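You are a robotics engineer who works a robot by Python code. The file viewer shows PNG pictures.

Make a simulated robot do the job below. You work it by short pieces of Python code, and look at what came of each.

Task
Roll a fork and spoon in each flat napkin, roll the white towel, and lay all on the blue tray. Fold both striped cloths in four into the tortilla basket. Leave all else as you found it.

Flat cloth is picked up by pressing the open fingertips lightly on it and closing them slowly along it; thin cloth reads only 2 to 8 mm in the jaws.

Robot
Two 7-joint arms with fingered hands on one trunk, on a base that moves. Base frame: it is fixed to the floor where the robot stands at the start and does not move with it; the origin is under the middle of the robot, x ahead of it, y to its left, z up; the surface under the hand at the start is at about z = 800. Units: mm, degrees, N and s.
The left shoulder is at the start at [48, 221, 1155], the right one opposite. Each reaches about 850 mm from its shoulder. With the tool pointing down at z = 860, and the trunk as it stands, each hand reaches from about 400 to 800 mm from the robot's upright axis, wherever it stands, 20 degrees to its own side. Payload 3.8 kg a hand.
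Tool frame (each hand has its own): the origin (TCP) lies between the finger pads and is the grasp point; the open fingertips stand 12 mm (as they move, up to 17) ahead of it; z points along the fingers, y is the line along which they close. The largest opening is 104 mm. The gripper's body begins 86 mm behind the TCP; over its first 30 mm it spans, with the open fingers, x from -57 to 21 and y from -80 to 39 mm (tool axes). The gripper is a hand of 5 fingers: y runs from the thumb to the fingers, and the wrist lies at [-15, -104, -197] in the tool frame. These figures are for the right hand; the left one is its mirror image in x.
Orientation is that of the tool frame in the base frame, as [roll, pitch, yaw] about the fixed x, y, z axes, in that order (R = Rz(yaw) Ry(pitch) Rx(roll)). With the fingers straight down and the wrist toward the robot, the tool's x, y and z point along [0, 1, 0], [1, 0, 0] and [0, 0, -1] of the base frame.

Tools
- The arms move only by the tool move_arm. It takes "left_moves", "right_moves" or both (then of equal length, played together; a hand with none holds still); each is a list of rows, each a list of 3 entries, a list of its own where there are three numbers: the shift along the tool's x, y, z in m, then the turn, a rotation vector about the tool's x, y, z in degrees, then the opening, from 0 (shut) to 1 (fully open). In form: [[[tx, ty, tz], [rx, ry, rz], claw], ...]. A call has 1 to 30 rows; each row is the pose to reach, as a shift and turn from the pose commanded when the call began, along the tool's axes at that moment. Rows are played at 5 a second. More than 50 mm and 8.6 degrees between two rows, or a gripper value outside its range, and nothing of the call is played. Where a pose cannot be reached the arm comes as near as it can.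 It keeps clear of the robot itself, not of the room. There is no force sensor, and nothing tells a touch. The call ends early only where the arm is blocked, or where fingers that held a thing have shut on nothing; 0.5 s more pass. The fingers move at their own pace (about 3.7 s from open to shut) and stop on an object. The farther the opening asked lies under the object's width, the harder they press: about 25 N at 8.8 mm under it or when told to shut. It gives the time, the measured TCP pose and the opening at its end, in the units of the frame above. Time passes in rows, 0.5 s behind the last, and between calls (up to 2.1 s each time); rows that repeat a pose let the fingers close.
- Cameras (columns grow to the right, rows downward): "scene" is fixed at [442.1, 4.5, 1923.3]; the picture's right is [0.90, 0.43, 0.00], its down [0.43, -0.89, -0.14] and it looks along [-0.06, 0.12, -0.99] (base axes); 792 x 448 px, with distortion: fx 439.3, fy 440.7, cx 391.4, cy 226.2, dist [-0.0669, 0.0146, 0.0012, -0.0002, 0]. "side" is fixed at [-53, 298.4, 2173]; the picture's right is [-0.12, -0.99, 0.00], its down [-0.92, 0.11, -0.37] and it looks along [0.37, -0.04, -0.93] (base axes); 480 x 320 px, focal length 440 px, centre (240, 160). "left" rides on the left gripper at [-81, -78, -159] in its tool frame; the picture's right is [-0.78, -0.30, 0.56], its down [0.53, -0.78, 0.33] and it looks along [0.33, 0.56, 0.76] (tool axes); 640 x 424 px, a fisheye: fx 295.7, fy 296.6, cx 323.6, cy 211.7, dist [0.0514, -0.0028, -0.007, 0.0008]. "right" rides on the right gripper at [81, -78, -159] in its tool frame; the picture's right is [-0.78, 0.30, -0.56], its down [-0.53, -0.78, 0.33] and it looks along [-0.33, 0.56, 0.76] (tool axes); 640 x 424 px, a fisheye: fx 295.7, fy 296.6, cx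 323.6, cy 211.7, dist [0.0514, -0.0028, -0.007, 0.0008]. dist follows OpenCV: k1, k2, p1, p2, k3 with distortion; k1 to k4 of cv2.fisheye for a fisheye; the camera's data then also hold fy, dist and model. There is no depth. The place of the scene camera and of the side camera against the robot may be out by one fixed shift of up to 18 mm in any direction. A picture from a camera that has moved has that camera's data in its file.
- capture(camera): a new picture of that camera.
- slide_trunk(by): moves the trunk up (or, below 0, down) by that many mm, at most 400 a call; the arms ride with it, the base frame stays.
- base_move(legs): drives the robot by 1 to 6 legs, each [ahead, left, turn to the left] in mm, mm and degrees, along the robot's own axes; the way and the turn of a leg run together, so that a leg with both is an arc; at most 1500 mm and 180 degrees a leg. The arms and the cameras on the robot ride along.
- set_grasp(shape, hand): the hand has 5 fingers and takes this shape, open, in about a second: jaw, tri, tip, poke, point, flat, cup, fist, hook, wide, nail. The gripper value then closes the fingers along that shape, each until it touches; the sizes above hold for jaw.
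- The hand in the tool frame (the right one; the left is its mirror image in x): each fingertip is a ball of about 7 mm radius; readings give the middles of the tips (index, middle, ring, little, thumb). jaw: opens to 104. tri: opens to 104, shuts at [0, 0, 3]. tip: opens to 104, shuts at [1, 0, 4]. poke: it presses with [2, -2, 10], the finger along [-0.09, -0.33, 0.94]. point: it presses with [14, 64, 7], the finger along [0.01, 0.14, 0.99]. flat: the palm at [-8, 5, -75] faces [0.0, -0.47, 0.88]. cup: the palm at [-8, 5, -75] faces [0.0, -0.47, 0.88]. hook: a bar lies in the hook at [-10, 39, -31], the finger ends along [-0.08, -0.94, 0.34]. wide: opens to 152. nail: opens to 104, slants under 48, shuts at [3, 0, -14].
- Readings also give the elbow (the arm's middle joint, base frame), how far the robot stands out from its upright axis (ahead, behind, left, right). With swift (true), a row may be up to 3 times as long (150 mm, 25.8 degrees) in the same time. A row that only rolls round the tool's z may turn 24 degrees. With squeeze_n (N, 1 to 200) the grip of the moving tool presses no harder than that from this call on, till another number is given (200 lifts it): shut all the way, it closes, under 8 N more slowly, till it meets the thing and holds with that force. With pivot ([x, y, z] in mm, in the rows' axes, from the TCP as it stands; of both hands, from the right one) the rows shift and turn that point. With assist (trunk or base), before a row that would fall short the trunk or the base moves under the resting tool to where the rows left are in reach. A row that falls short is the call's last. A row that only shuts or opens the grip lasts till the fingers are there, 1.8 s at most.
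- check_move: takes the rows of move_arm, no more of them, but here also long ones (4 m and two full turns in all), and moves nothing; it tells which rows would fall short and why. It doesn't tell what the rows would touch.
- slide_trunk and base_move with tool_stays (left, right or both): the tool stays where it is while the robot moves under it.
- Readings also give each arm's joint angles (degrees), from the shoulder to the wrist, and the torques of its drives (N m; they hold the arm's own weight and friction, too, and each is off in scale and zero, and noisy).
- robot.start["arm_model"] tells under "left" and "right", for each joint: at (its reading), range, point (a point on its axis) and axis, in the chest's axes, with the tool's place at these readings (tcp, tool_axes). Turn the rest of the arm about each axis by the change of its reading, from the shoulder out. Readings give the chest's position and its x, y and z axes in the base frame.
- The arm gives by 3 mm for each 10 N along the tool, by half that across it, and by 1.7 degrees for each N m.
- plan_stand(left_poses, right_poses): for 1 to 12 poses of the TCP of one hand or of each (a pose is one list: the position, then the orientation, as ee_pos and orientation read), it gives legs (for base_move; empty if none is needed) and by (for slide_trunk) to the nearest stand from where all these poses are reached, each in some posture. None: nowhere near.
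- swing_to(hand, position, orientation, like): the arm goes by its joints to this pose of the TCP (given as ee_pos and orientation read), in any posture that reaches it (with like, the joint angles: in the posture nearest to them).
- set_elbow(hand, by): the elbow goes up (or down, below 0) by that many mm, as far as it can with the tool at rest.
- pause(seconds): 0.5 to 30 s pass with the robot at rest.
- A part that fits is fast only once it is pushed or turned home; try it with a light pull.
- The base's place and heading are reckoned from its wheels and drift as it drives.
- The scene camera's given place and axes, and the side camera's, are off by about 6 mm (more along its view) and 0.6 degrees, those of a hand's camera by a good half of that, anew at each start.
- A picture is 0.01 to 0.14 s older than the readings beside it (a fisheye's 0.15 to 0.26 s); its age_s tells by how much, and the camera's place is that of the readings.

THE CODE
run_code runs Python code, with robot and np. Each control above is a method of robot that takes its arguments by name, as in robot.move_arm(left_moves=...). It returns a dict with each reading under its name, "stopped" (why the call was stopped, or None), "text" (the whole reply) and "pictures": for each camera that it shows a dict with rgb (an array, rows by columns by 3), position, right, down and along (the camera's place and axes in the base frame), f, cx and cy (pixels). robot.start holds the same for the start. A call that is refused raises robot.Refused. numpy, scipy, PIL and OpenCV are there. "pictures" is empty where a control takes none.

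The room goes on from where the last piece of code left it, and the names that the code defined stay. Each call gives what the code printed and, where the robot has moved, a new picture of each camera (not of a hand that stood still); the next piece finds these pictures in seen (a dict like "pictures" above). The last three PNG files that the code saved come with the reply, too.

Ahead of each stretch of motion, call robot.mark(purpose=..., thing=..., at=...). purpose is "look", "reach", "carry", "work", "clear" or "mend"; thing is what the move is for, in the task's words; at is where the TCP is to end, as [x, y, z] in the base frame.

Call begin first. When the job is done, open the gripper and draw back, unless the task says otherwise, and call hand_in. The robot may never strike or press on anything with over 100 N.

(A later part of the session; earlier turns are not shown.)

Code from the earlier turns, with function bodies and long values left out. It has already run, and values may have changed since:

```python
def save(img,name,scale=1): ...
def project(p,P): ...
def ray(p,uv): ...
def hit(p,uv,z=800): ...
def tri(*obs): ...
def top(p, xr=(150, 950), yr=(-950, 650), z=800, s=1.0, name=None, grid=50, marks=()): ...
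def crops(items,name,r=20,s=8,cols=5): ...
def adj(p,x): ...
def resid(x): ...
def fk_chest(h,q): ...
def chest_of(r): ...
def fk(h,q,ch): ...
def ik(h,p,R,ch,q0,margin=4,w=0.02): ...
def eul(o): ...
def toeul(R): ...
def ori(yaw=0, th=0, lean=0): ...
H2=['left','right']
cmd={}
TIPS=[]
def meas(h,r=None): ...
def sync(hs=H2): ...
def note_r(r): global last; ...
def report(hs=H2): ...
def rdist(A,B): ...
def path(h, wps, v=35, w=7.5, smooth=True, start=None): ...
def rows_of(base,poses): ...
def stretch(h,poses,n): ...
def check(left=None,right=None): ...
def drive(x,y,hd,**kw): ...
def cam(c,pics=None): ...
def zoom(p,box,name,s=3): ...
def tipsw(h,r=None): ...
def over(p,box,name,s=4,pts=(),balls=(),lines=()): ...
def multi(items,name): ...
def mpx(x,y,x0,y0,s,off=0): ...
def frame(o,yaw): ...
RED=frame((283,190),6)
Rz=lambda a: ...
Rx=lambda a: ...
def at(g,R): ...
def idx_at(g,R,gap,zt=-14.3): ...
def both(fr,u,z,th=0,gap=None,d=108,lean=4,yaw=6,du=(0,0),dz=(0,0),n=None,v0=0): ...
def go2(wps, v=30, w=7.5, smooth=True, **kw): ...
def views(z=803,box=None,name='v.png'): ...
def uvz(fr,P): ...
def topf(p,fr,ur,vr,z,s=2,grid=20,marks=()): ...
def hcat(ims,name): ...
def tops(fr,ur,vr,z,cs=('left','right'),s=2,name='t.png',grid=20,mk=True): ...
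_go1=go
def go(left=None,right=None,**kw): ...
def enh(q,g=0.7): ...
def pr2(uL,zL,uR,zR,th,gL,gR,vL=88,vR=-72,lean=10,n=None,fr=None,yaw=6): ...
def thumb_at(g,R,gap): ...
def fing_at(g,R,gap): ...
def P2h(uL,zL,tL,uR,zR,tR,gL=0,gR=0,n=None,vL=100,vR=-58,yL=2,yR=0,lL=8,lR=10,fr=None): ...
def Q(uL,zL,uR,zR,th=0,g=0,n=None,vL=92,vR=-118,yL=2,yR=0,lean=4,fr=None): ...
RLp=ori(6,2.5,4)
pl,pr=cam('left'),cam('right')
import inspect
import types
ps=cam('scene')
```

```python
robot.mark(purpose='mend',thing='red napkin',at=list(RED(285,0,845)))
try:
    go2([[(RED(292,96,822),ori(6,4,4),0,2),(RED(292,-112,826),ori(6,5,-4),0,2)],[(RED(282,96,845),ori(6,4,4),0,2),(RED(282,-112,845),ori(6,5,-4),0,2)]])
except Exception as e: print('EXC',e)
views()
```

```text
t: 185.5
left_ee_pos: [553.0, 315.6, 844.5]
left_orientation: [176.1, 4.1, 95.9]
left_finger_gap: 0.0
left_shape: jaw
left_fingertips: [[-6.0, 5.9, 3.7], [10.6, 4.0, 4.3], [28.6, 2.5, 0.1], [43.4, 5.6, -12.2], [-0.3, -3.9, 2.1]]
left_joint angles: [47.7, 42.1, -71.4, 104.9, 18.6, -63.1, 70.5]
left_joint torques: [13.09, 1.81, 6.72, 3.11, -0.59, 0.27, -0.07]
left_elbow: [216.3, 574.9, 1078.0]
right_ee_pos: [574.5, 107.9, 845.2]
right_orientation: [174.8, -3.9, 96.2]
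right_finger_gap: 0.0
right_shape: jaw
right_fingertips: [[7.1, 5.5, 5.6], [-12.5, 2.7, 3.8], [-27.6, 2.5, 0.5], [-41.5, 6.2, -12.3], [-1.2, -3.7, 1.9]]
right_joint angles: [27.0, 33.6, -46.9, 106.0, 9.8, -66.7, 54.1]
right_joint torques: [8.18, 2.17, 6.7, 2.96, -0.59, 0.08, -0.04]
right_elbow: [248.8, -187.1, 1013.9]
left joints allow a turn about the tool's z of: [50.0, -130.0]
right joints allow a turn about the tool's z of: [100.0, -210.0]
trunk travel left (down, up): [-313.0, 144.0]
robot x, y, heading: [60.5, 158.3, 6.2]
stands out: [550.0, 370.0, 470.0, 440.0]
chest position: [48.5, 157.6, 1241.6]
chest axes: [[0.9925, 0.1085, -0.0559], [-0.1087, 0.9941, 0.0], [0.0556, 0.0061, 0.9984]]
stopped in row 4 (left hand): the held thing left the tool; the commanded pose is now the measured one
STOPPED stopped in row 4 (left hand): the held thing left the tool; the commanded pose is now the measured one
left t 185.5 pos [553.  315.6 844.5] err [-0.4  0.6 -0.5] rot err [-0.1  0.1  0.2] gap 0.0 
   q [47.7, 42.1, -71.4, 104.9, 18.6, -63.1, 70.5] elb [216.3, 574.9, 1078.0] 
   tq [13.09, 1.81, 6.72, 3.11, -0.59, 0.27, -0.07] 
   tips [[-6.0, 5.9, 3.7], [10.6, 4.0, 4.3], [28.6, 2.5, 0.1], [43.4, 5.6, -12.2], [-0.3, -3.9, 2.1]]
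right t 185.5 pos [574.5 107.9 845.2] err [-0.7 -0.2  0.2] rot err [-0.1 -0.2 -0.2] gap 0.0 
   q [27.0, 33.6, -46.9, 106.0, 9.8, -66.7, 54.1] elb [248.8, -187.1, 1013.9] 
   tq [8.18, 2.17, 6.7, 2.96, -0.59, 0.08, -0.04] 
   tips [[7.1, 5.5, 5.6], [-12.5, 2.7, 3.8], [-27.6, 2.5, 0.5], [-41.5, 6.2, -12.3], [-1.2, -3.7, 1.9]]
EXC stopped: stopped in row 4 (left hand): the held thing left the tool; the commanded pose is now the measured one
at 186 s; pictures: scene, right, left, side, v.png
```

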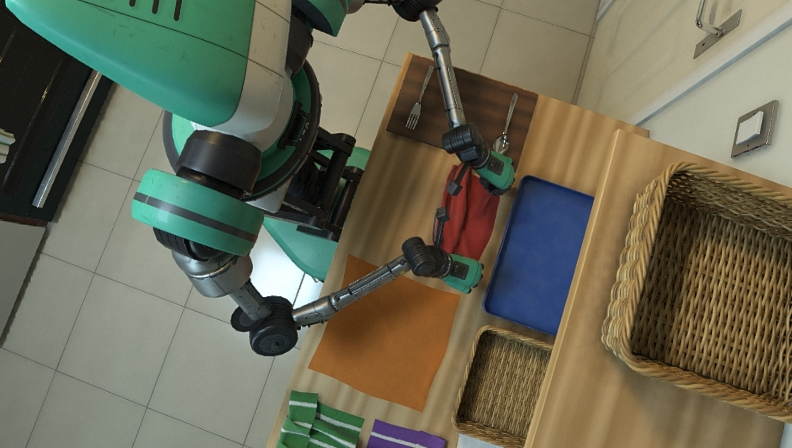

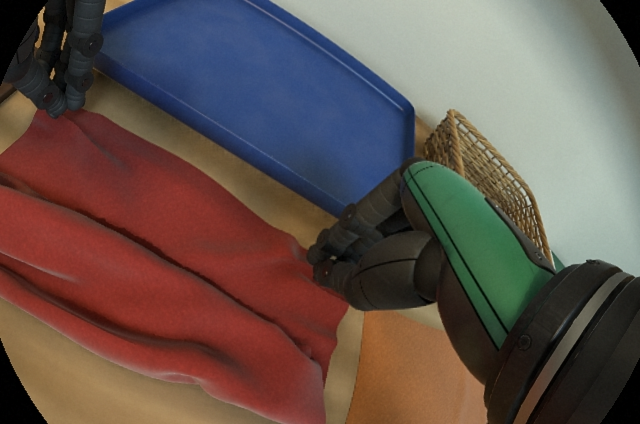

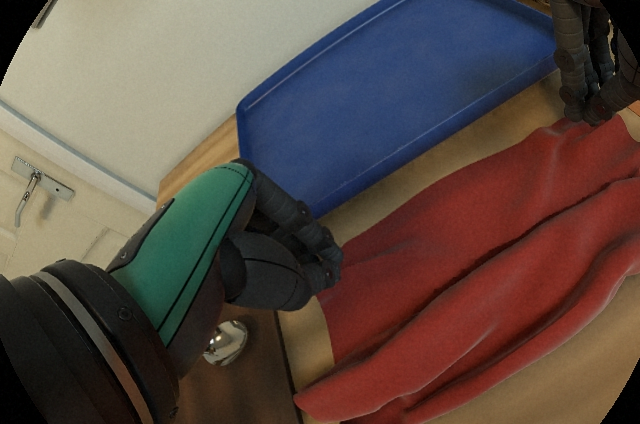

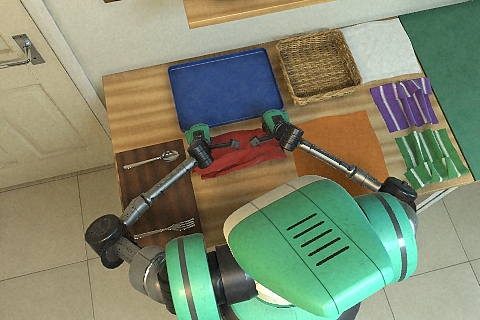

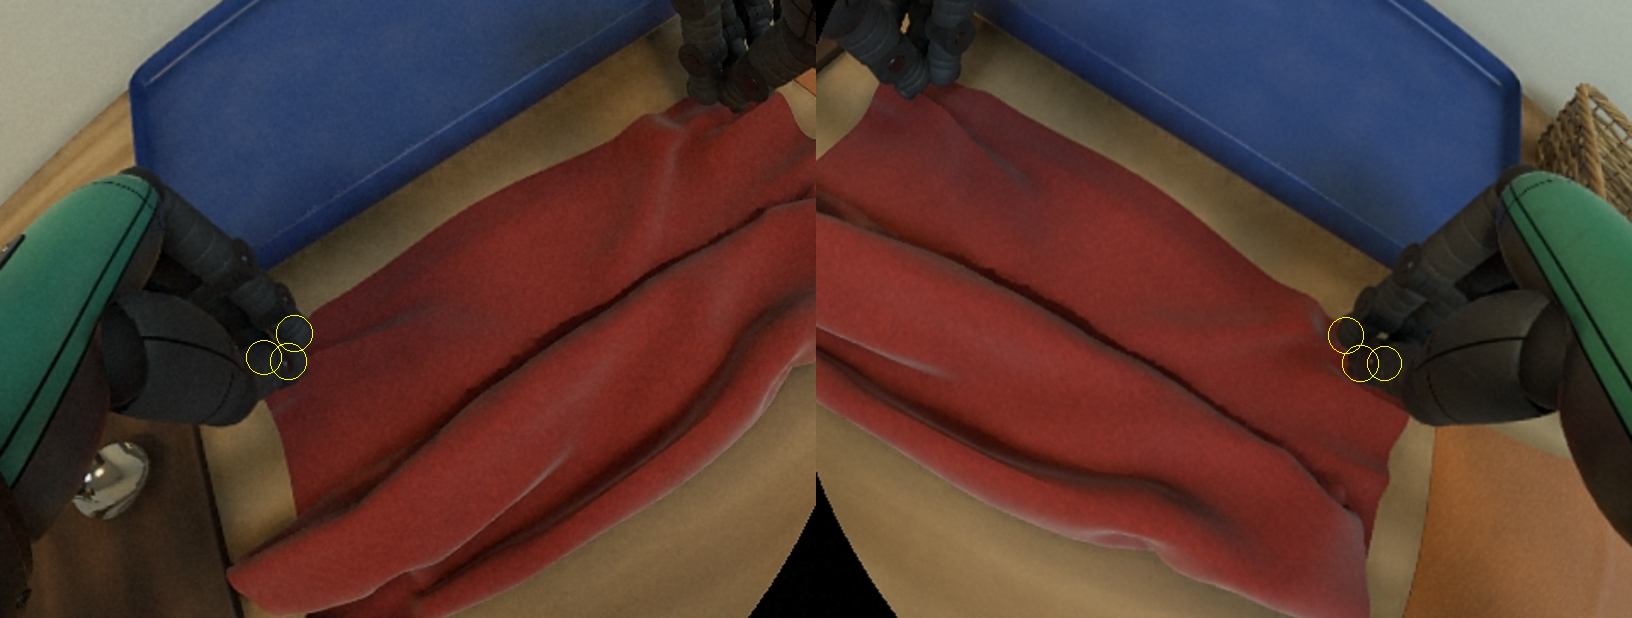

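```python
cmd['left'][2]=0; cmd['right'][2]=0
tops(RED,(140,350),(-190,200),812,cs=('left','right'),s=2.2,name='t.png',grid=20)
tops(RED,(140,350),(-190,200),812,cs=('scene','side'),s=2.2,name='t2.png',grid=20)
for h in H2:
    T=[(g,t) for hh,s,g,t in TIPS if hh==h and s=='jaw']
    T.sort(key=lambda x:x[0])
    seenG=set()
    for g,t in T:
        if round(g) in seenG: continue
        seenG.add(round(g)); print(h,g,t[[0,1,2,4]].tolist())
```

```text
left 0.0 [[-6.6, 5.5, 4.0], [10.5, 4.5, 4.2], [28.8, 2.8, -0.6], [0.2, -3.4, 1.6]]
left 1.9 [[-7.5, 8.3, 4.3], [11.2, 4.6, 2.6], [27.7, 2.2, 0.0], [-1.7, -2.3, 0.2]]
left 3.0 [[-7.6, 8.3, 4.2], [10.1, 7.7, 2.9], [28.2, 4.5, 0.2], [1.0, -3.9, 1.1]]
left 3.8 [[-7.1, 7.2, 3.5], [10.7, 6.3, 1.6], [27.6, 2.5, 0.0], [0.1, 3.1, -2.2]]
left 4.6 [[-6.9, 10.5, 3.7], [11.2, 6.8, 2.2], [26.6, 3.4, -1.1], [-0.7, -2.6, 1.1]]
left 7.2 [[-6.1, 8.2, 2.6], [10.6, 9.3, 3.0], [27.0, 8.5, -0.6], [-0.5, -6.1, 0.5]]
left 9.1 [[-6.9, 10.5, 3.7], [10.6, 10.2, 2.2], [27.4, 8.7, 0.3], [-1.5, -7.0, 1.7]]
left 9.5 [[-6.2, 10.4, 3.3], [11.1, 11.4, 3.0], [28.5, 6.8, 0.2], [-0.9, -4.6, 0.1]]
left 16.7 [[-6.2, 14.3, 3.0], [11.8, 14.0, 3.9], [27.7, 10.6, -0.8], [0.3, -12.7, 1.3]]
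left 26.6 [[-5.7, 16.1, 2.5], [10.7, 19.3, 2.6], [26.7, 20.4, 0.2], [0.2, -17.2, 1.6]]
left 29.3 [[-5.3, 22.1, 3.4], [11.0, 22.2, 4.1], [27.4, 23.7, 0.1], [0.2, -22.2, 3.0]]
left 29.6 [[-5.3, 22.1, 3.4], [11.0, 22.2, 4.1], [27.4, 23.7, 0.1], [-0.2, -23.0, 3.1]]
left 30.8 [[-6.0, 22.1, 3.7], [11.0, 23.2, 3.9], [27.7, 23.6, 0.7], [0.3, -22.8, 2.9]]
left 31.5 [[-6.3, 21.7, 4.1], [10.8, 23.1, 3.7], [28.5, 24.5, -0.6], [0.0, -22.1, 2.9]]
left 33.8 [[-6.2, 23.4, 4.8], [10.9, 24.5, 3.7], [27.0, 24.6, 0.4], [0.8, -24.3, 3.0]]
left 41.4 [[-6.2, 27.2, 3.5], [10.2, 27.6, 3.8], [26.9, 28.9, -0.4], [0.4, -28.2, 3.6]]
left 41.8 [[-6.3, 27.7, 4.7], [11.2, 28.0, 3.7], [27.0, 28.1, -0.6], [0.0, -27.6, 2.5]]
left 44.1 [[-6.4, 29.3, 4.1], [10.5, 29.6, 4.3], [28.0, 29.9, 0.2], [-1.0, -29.5, 3.0]]
left 48.3 [[-6.1, 32.2, 4.6], [10.8, 32.1, 4.5], [28.0, 32.5, 0.1], [0.4, -33.3, 2.7]]
left 50.5 [[-6.0, 32.1, 3.9], [11.2, 32.8, 3.8], [26.9, 33.0, 1.1], [0.5, -33.0, 2.8]]
left 51.7 [[-6.0, 33.1, 3.8], [10.5, 32.8, 4.1], [28.0, 34.1, 0.1], [0.3, -34.1, 3.3]]
left 60.8 [[-5.8, 37.2, 4.4], [10.5, 36.7, 4.6], [28.0, 37.6, 0.5], [-0.2, -38.4, 3.2]]
left 66.9 [[-6.3, 39.9, 4.9], [10.4, 39.6, 3.1], [27.3, 39.8, -0.5], [-0.5, -41.0, 2.6]]
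left 68.8 [[-5.6, 41.8, 3.6], [10.6, 41.8, 4.6], [27.9, 42.1, 0.6], [0.0, -43.1, 3.4]]
left 87.8 [[-5.7, 50.8, 3.8], [11.0, 50.9, 4.4], [28.1, 51.2, 0.9], [-0.2, -51.4, 3.1]]
left 99.2 [[-5.3, 58.6, 2.8], [11.0, 51.5, 3.3], [28.0, 53.3, 2.1], [-0.9, -58.3, 1.3]]
left 103.7 [[-6.9, 57.5, 3.4], [11.2, 58.2, 4.2], [27.8, 60.3, 0.3], [-0.3, -58.8, 2.0]]
right 0.0 [[6.1, 3.5, 2.6], [-11.5, 4.1, 5.3], [-28.2, 0.2, -0.5], [-0.2, -13.2, 3.8]]
right 0.8 [[5.4, 7.9, 3.0], [-11.2, 6.1, 2.1], [-27.7, 1.9, -0.3], [-0.9, 4.3, -2.0]]
right 3.8 [[7.4, 9.6, 3.6], [-11.9, 6.2, 2.5], [-27.2, 3.9, 0.2], [2.5, -2.5, 1.1]]
right 5.3 [[7.7, 9.1, 3.5], [-11.1, 7.3, 1.3], [-27.9, 6.2, 0.1], [-0.2, 4.3, -2.6]]
right 8.4 [[6.5, 11.3, 3.1], [-10.1, 8.2, 2.2], [-26.4, 6.7, 0.4], [2.2, -3.4, -0.1]]
right 9.9 [[5.8, 12.2, 2.9], [-10.6, 10.9, 3.9], [-26.9, 5.7, 0.8], [0.4, -8.4, 1.9]]
right 20.5 [[5.8, 17.3, 4.0], [-11.7, 16.4, 4.2], [-26.7, 17.7, -0.2], [-0.4, -16.6, 2.7]]
right 29.6 [[5.9, 22.2, 4.6], [-11.4, 22.3, 3.5], [-28.1, 22.2, -0.1], [-0.1, -23.0, 2.8]]
right 30.8 [[5.9, 22.2, 4.6], [-11.4, 22.3, 3.5], [-28.1, 22.2, -0.1], [-0.1, -23.0, 2.8]]
right 31.5 [[5.9, 21.4, 4.5], [-11.2, 21.9, 3.3], [-27.3, 22.8, 0.3], [-1.1, -23.1, 3.0]]
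right 32.7 [[6.3, 24.7, 4.4], [-10.4, 24.4, 3.4], [-27.0, 23.9, 0.3], [0.1, -25.1, 2.9]]
right 47.9 [[6.3, 31.1, 4.1], [-10.9, 30.5, 4.3], [-27.8, 31.7, -0.6], [-0.3, -32.0, 2.0]]
right 59.3 [[6.2, 37.2, 3.7], [-10.5, 36.8, 3.9], [-26.9, 36.5, 0.1], [-0.1, -38.4, 2.9]]
right 60.4 [[6.4, 36.7, 4.1], [-11.3, 37.7, 3.6], [-27.3, 38.5, 0.1], [0.5, -37.5, 2.9]]
right 66.5 [[5.8, 38.6, 4.0], [-10.8, 40.1, 4.7], [-27.4, 41.3, -0.3], [-0.3, -40.5, 2.7]]
right 69.2 [[6.4, 40.3, 4.5], [-11.5, 40.5, 3.6], [-27.1, 41.3, -0.6], [-0.2, -40.9, 3.2]]
right 69.9 [[5.7, 42.0, 4.3], [-11.6, 42.6, 4.2], [-28.2, 42.4, -0.6], [0.3, -43.8, 3.0]]
right 71.4 [[6.1, 43.5, 3.2], [-11.2, 43.0, 4.0], [-28.8, 42.5, -0.4], [0.3, -43.8, 3.0]]
right 103.7 [[5.5, 58.0, 2.3], [-10.8, 59.3, 4.2], [-28.4, 59.2, 0.1], [-0.5, -58.9, 2.0]]
at 186 s; pictures: t.png, t2.png
```

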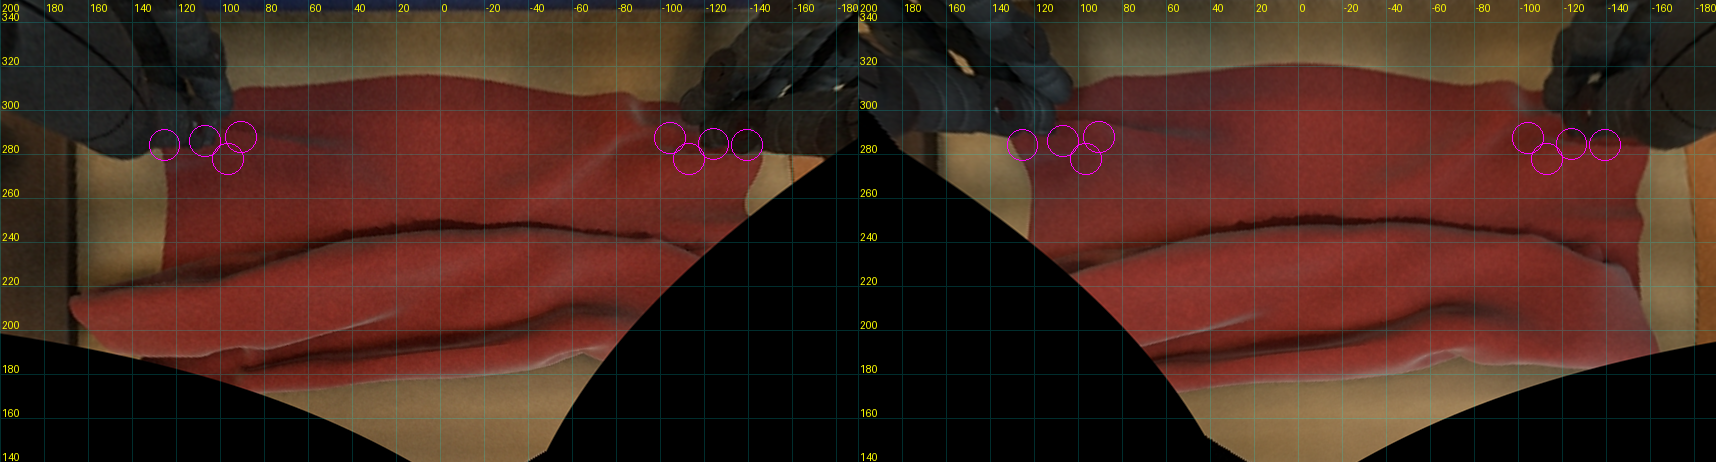

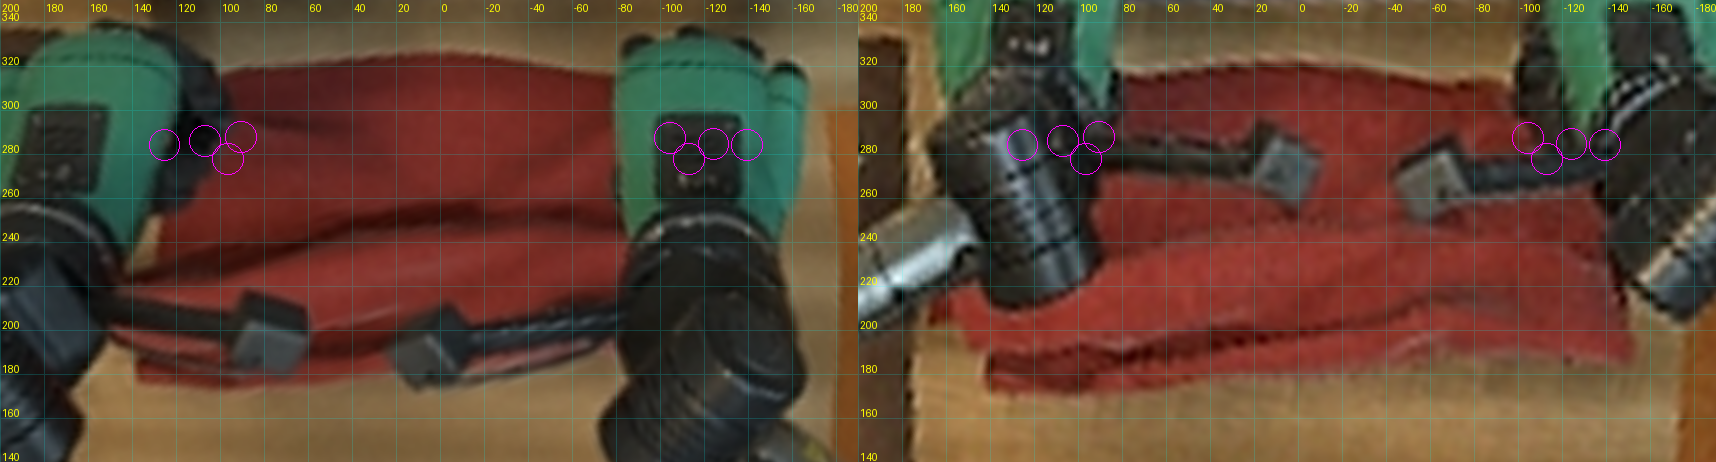

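```python
robot.mark(purpose='mend',thing='red napkin',at=list(RED(170,0,814)))
RL=ori(6,2,4); RR=ori(6,2,-4)
try:
    go2([[(RED(222,103,840),RL,4,2),(RED(236,-112,842),RR,4,2)],[(RED(211,103,813),RL,4,3),(RED(226,-112,815),RR,4,3)],[(RED(171,103,813),RL,4,4),(RED(184,-112,815),RR,4,4)]],smooth=True)
except Exception as e: print('EXC',e)
views()
tops(RED,(60,350),(-190,200),808,cs=('scene','side'),s=2,name='t2.png',grid=20)
```

```text
left t 188.0 pos [441.9 310.3 813.3] err [-0.4 -0.   0.3] rot err [0.1 0.  0.2] gap 2.7 
   q [37.0, 50.9, -75.3, 121.1, 7.2, -67.4, 80.6] elb [161.8, 601.9, 1071.9] 
   tq [9.74, 3.31, 5.37, 3.8, -0.58, 0.04, -0.09] 
   tips [[-6.3, 9.0, 3.9], [10.9, 9.2, 3.7], [27.9, 10.2, -0.5], [43.4, 12.1, -12.6], [-0.5, -9.8, 3.2]]
right t 188.0 pos [477.6  98.  815.1] err [-0.1  0.2  0.1] rot err [ 0.2 -0.1 -0.1] gap 2.3 
   q [14.5, 40.4, -48.7, 119.2, 3.3, -68.9, 61.6] elb [196.0, -222.0, 1011.0] 
   tq [5.48, 2.55, 5.59, 3.32, -0.6, 0.0, -0.02] 
   tips [[6.2, 9.0, 4.7], [-11.1, 8.3, 4.7], [-27.4, 8.9, 0.1], [-41.9, 11.1, -11.6], [0.0, -8.9, 2.6]]
at 188 s; pictures: scene, right, left, side, v.png, t2.png
```

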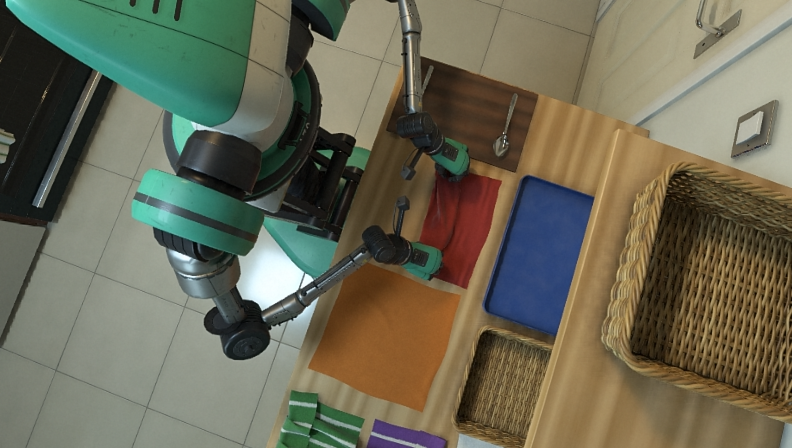

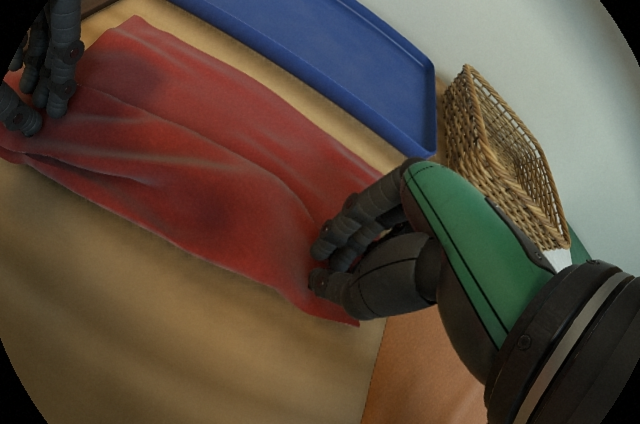

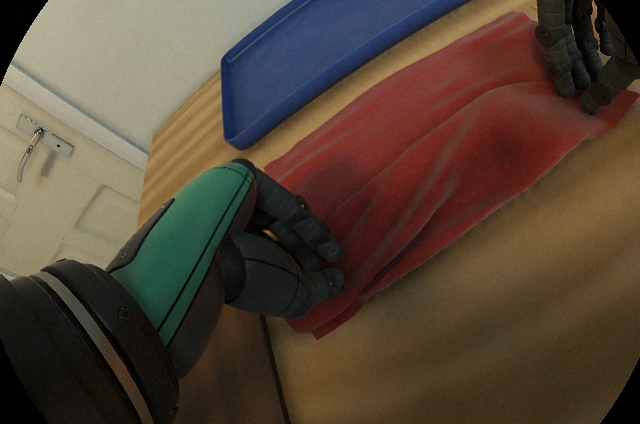

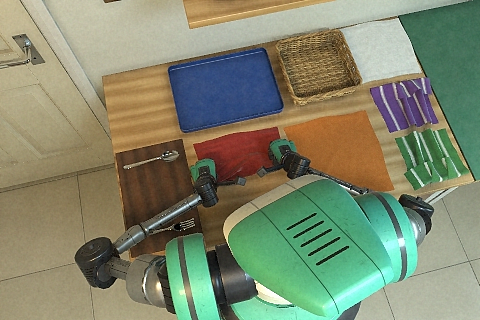

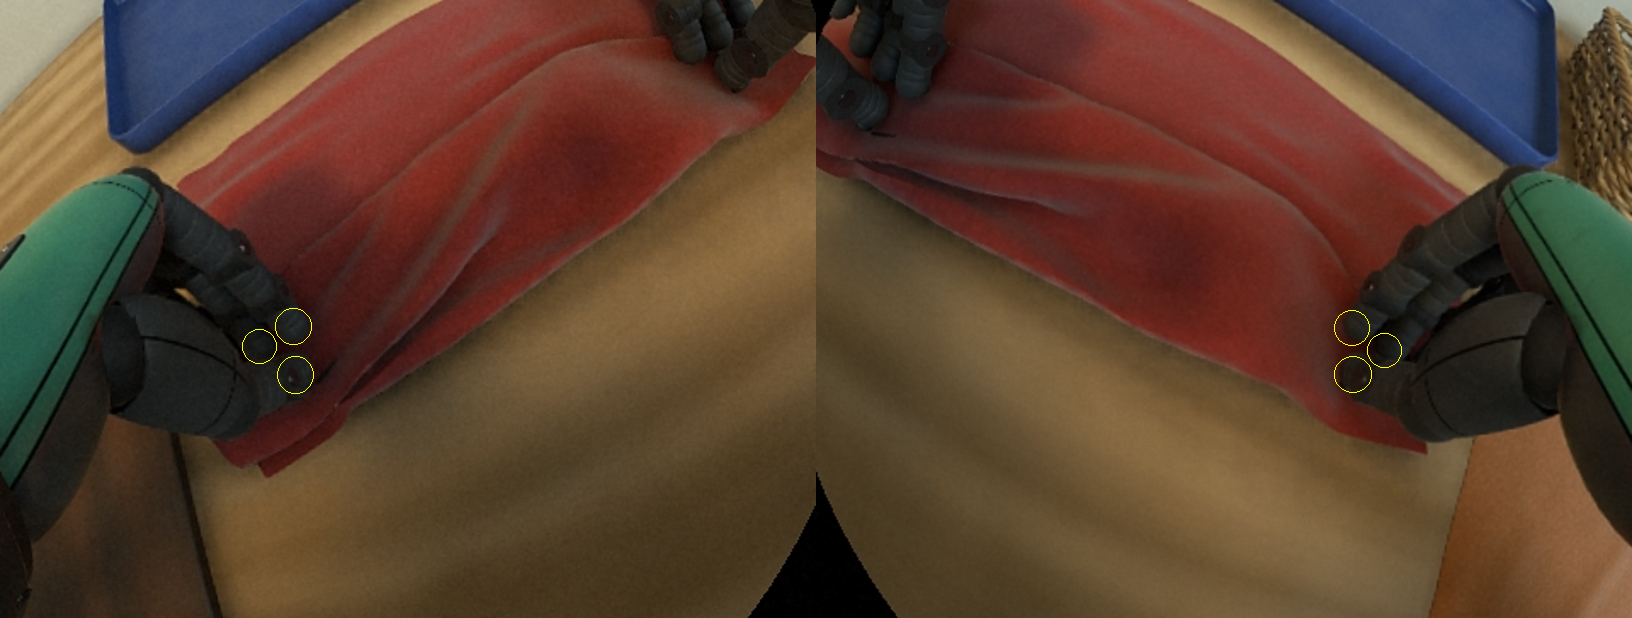

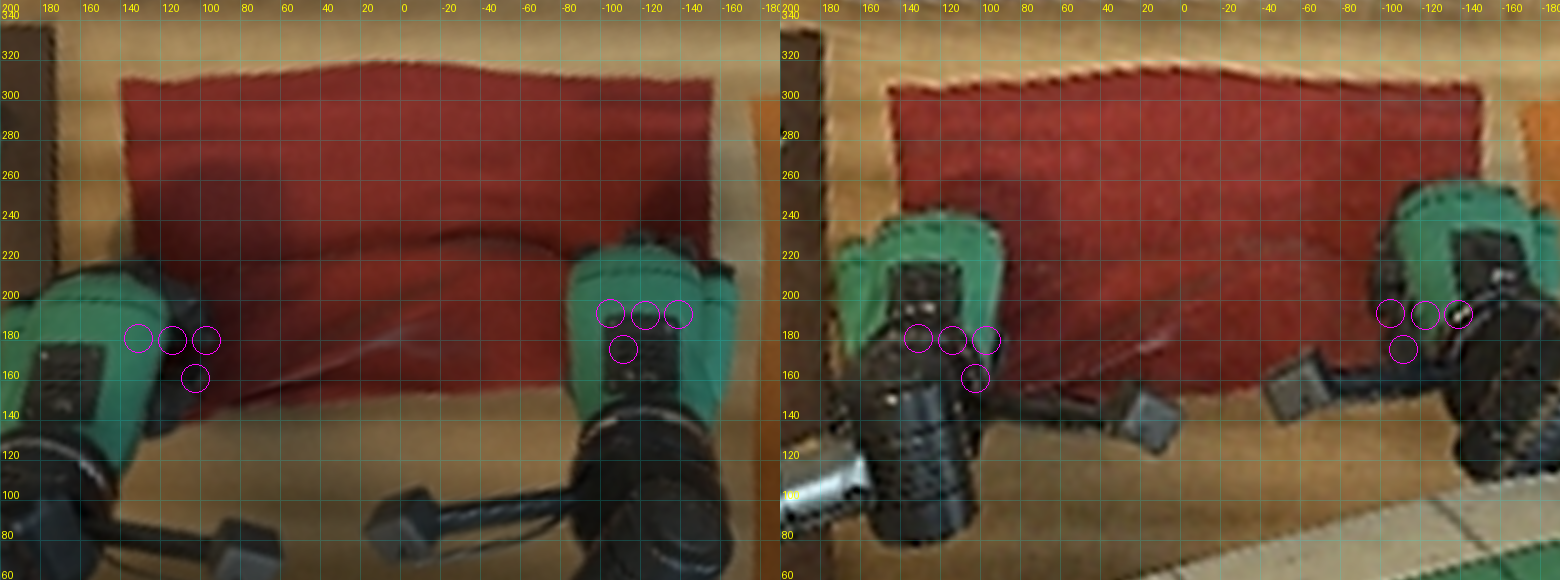

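```python
robot.mark(purpose='mend',thing='red napkin',at=list(RED(115,0,813)))
try:
    go2([[(RED(116,103,812),RL,4,5),(RED(122,-112,814),RR,4,5)]],smooth=True)
except Exception as e: print('EXC',e)
views()
tops(RED,(20,350),(-190,200),808,cs=('left','right'),s=2,name='t2.png',grid=20)
```

```text
left t 189.6 pos [387.5 304.  812.4] err [-0.1 -0.6  0.4] rot err [ 0.1 -0.1  0.3] gap 4.2 
   q [31.3, 54.4, -77.1, 129.2, -0.1, -71.0, 84.8] elb [136.1, 612.1, 1072.0] 
   tq [7.91, 3.06, 4.44, 4.31, -0.51, 0.01, -0.1] 
   tips [[-6.3, 9.0, 3.9], [10.9, 9.2, 3.7], [27.9, 10.2, -0.5], [43.4, 12.1, -12.6], [-0.5, -9.8, 3.2]]
right t 189.6 pos [416.1  91.5 814.8] err [0.1 0.1 0.8] rot err [ 0.2 -0.1 -0. ] gap 3.4 
   q [5.7, 45.0, -49.8, 128.7, -4.0, -70.7, 66.6] elb [160.9, -244.0, 1017.9] 
   tq [2.83, 4.17, 3.42, 3.27, -0.39, -0.09, -0.06] 
   tips [[5.6, 9.0, 3.3], [-11.1, 8.3, 4.7], [-27.4, 8.9, 0.1], [-41.9, 11.1, -11.6], [0.0, -8.9, 2.6]]
at 190 s; pictures: scene, right, left, side, v.png, t2.png
```

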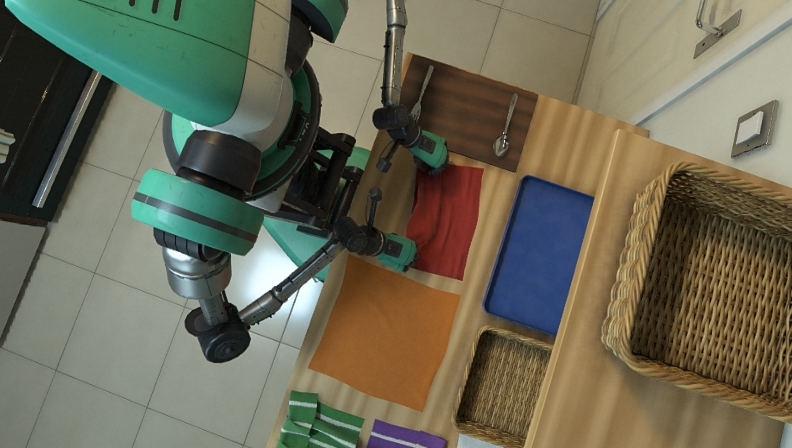

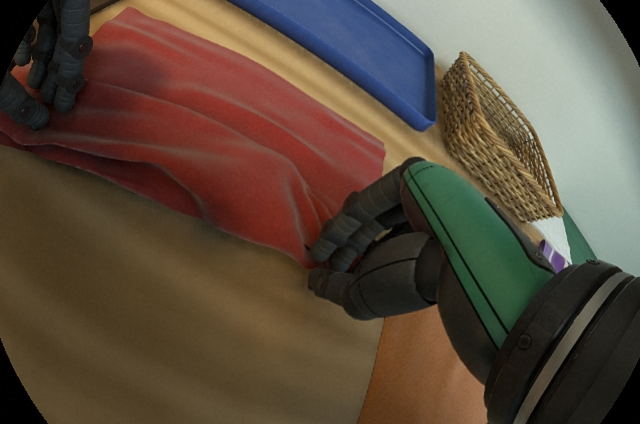

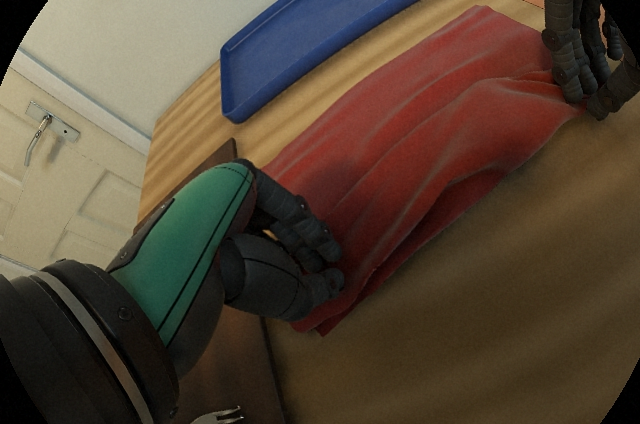

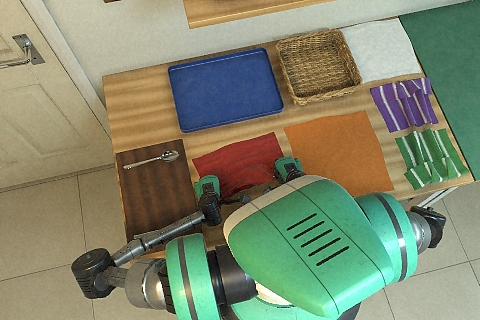

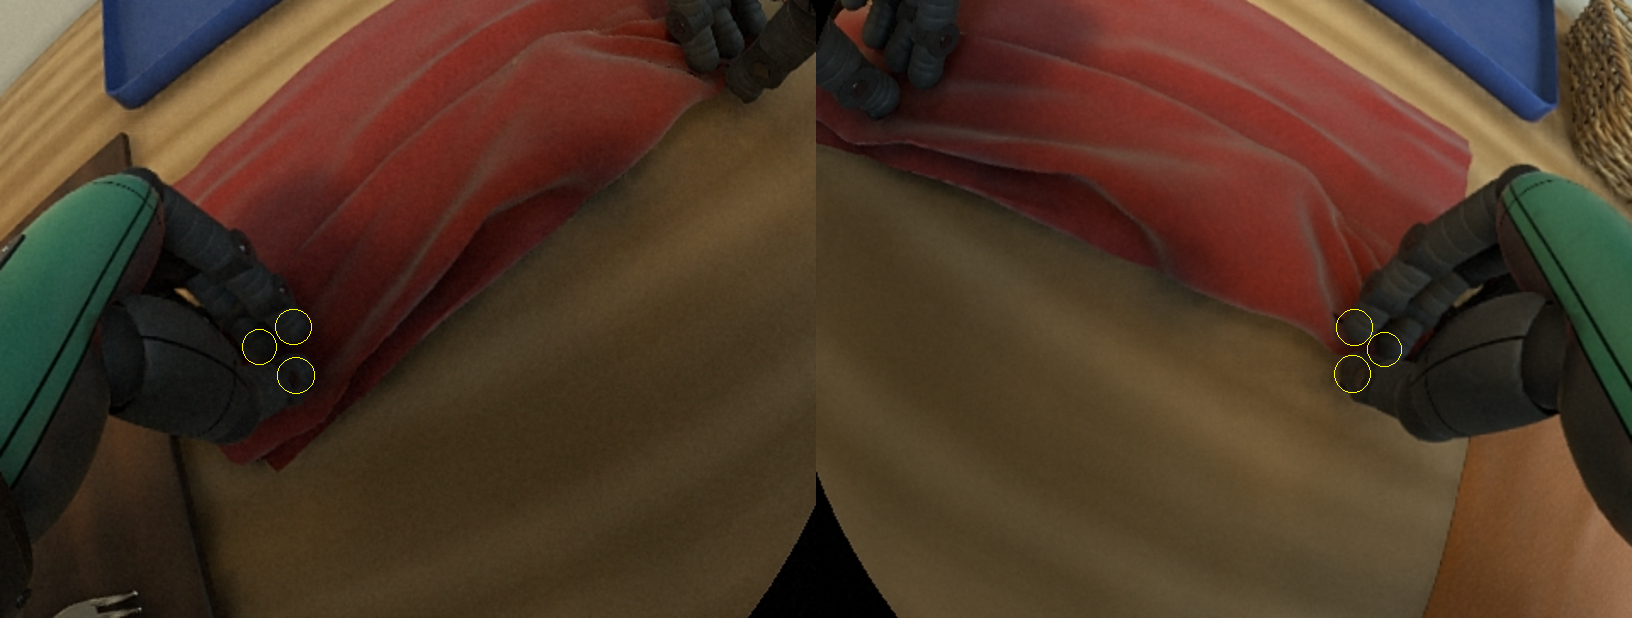

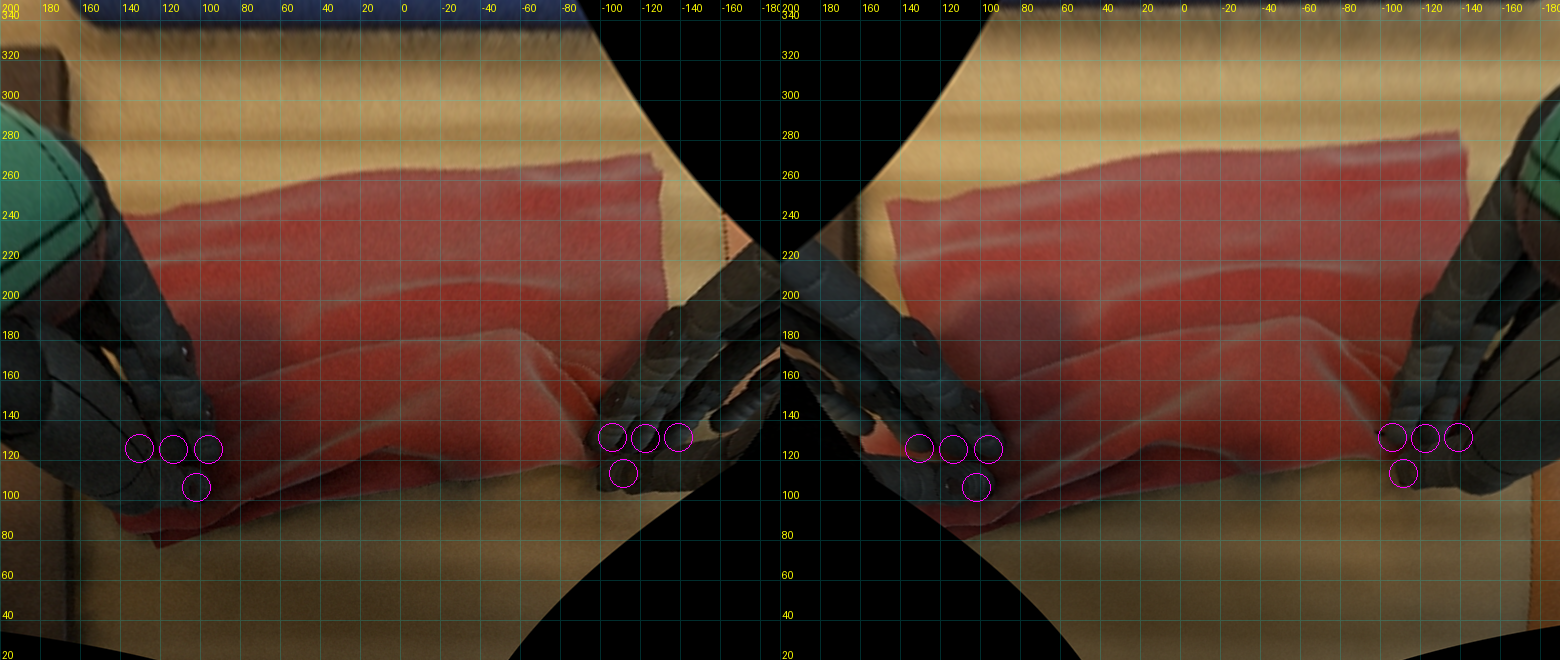

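```python
robot.mark(purpose='mend',thing='red napkin',at=list(RED(222,0,809)))
def Lw(u,v,z,th,g,n=None,yaw=6,lean=4,fr=None): return ((fr or RED)(u,v,z),ori(yaw,th,lean),g,n)
def Rw(u,v,z,th,g,n=None,yaw=6,lean=4,fr=None): return ((fr or RED)(u,v,z),ori(yaw,th,-lean),g,n)
try:
    go2([[Lw(122,103,840,2,18,2),Rw(128,-112,842,2,18,2)],
         [Lw(200,104,838,1.5,60,6),Rw(224,-108,840,1.5,60,6)],
         [Lw(209,104,816,1.5,60,2),Rw(235,-108,818,1.5,60,2)],
         [Lw(209,104,808.5,1.5,60,2),Rw(235,-108,810.5,1.5,60,2)]])
    print(uvz(RED,tipsw('left')).round(1),uvz(RED,tipsw('right')).round(1))
except Exception as e: print('EXC',e)
views()
```

```text
left t 192.4 pos [480.5 315.3 810.4] err [0.5 0.  1.9] rot err [-0.1  0.1  0.1] gap 57.8 
   q [40.1, 47.7, -73.6, 113.9, 12.4, -64.2, 76.4] elb [179.1, 593.0, 1070.9] 
   tq [9.59, 2.87, 5.03, 2.91, -0.35, 0.04, -0.11] 
   tips [[-5.4, 37.1, 4.2], [10.7, 37.1, 3.6], [27.5, 37.5, 0.2], [43.1, 39.7, -12.5], [-0.1, -38.0, 3.2]]
right t 192.4 pos [528.7 107.5 812.7] err [0.7 0.3 2.2] rot err [ 0.1 -0.1 -0.1] gap 61.2 
   q [20.7, 34.6, -47.2, 109.1, 7.8, -67.2, 55.8] elb [223.1, -194.1, 1004.1] 
   tq [5.67, 2.49, 4.76, 2.18, -0.43, -0.05, -0.07] 
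   tips [[5.6, 35.8, 3.9], [-11.1, 37.3, 3.6], [-27.6, 37.7, -0.1], [-42.8, 39.8, -12.5], [0.3, -38.3, 3.0]]
[[246.7  98.3 807.5]
 [246.7 114.4 806.9]
 [247.  131.5 809.1]
 [248.9 147.9 820.8]
 [171.6 103.6 806.3]] [[ 271.6 -101.9  810.2]
 [ 273.1 -118.6  809.4]
 [ 273.4 -135.3  811.9]
 [ 275.2 -151.4  823.2]
 [ 197.5 -107.1  808.7]]
at 192 s; pictures: scene, right, left, side, v.png
```

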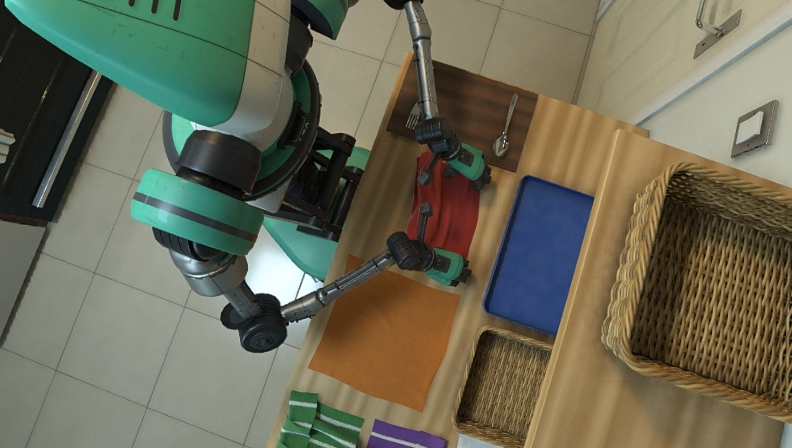

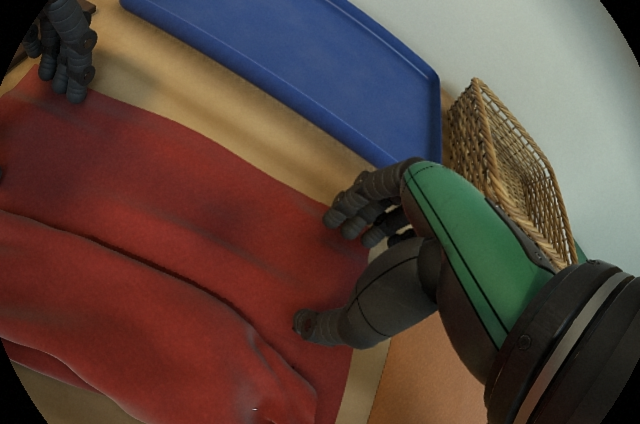

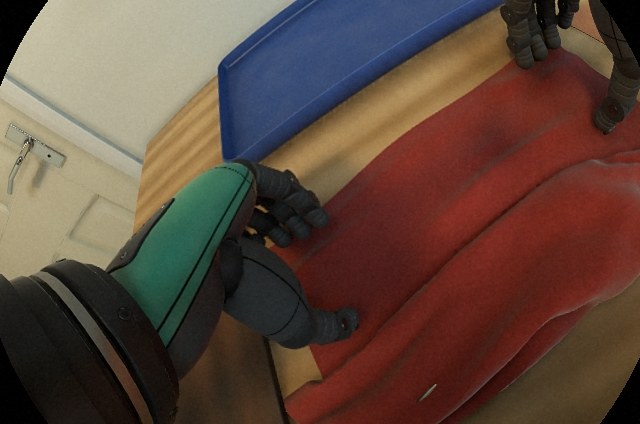

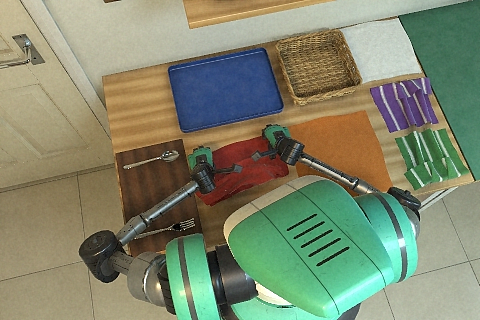

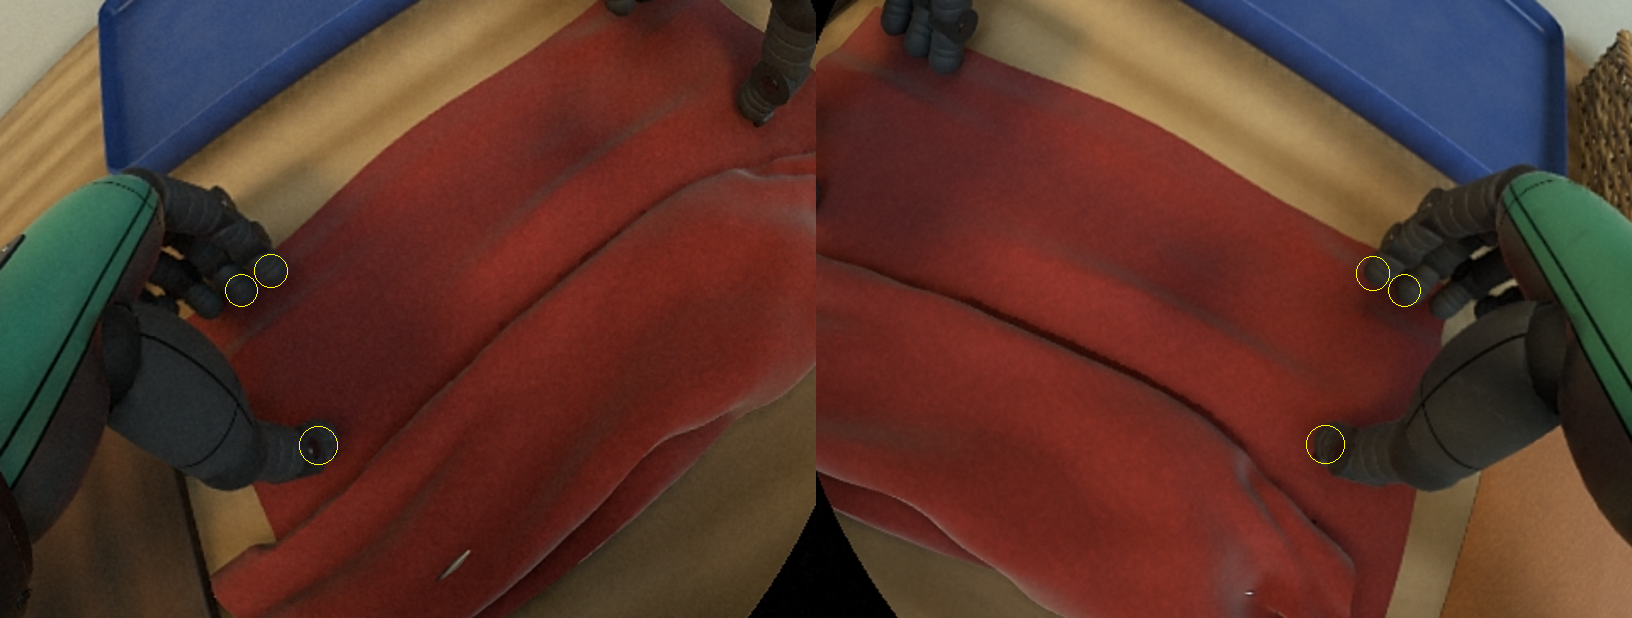

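```python
try:
    go2([[Lw(209,104,808.5,1.8,28,7),Rw(235,-108,810.5,1.8,28,7)]])
    print(uvz(RED,tipsw('left')).round(1),uvz(RED,tipsw('right')).round(1))
except Exception as e: print('EXC',e)
views()
```

```text
left t 196.5 pos [480.3 315.  808.5] err [ 0.3 -0.3  0. ] rot err [0.1 0.1 0.2] gap 22.4 
   q [39.8, 47.7, -73.7, 113.9, 11.6, -64.3, 76.7] elb [178.0, 592.0, 1070.0] 
   tq [10.2, 3.03, 5.7, 3.78, -0.63, 0.05, -0.02] 
   tips [[-7.0, 13.8, 3.0], [10.7, 17.6, 1.9], [27.8, 16.6, -0.1], [43.1, 18.7, -11.6], [-0.7, -8.4, -0.7]]
right t 196.5 pos [528.1 107.  810.9] err [ 0.1 -0.2  0.4] rot err [ 0.1  0.2 -0.1] gap 23.2 
   q [20.5, 34.6, -47.3, 109.2, 7.5, -67.1, 55.9] elb [222.2, -195.0, 1004.1] 
   tq [5.96, 2.43, 5.56, 3.15, -0.6, 0.11, 0.04] 
   tips [[6.3, 14.1, 2.1], [-10.3, 18.6, 3.1], [-28.6, 15.5, 0.7], [-41.9, 17.7, -11.8], [1.0, -8.3, 0.1]]
[[223.2  96.6 806.4]
 [226.9 114.3 806.4]
 [225.8 131.5 807.2]
 [227.6 147.6 817.7]
 [200.9 103.  809. ]] [[ 249.2 -101.8  809.6]
 [ 253.8 -118.3  807.6]
 [ 250.6 -136.7  808.6]
 [ 252.4 -150.8  820.2]
 [ 226.8 -107.1  810.6]]
at 197 s; pictures: scene, right, left, side, v.png
```

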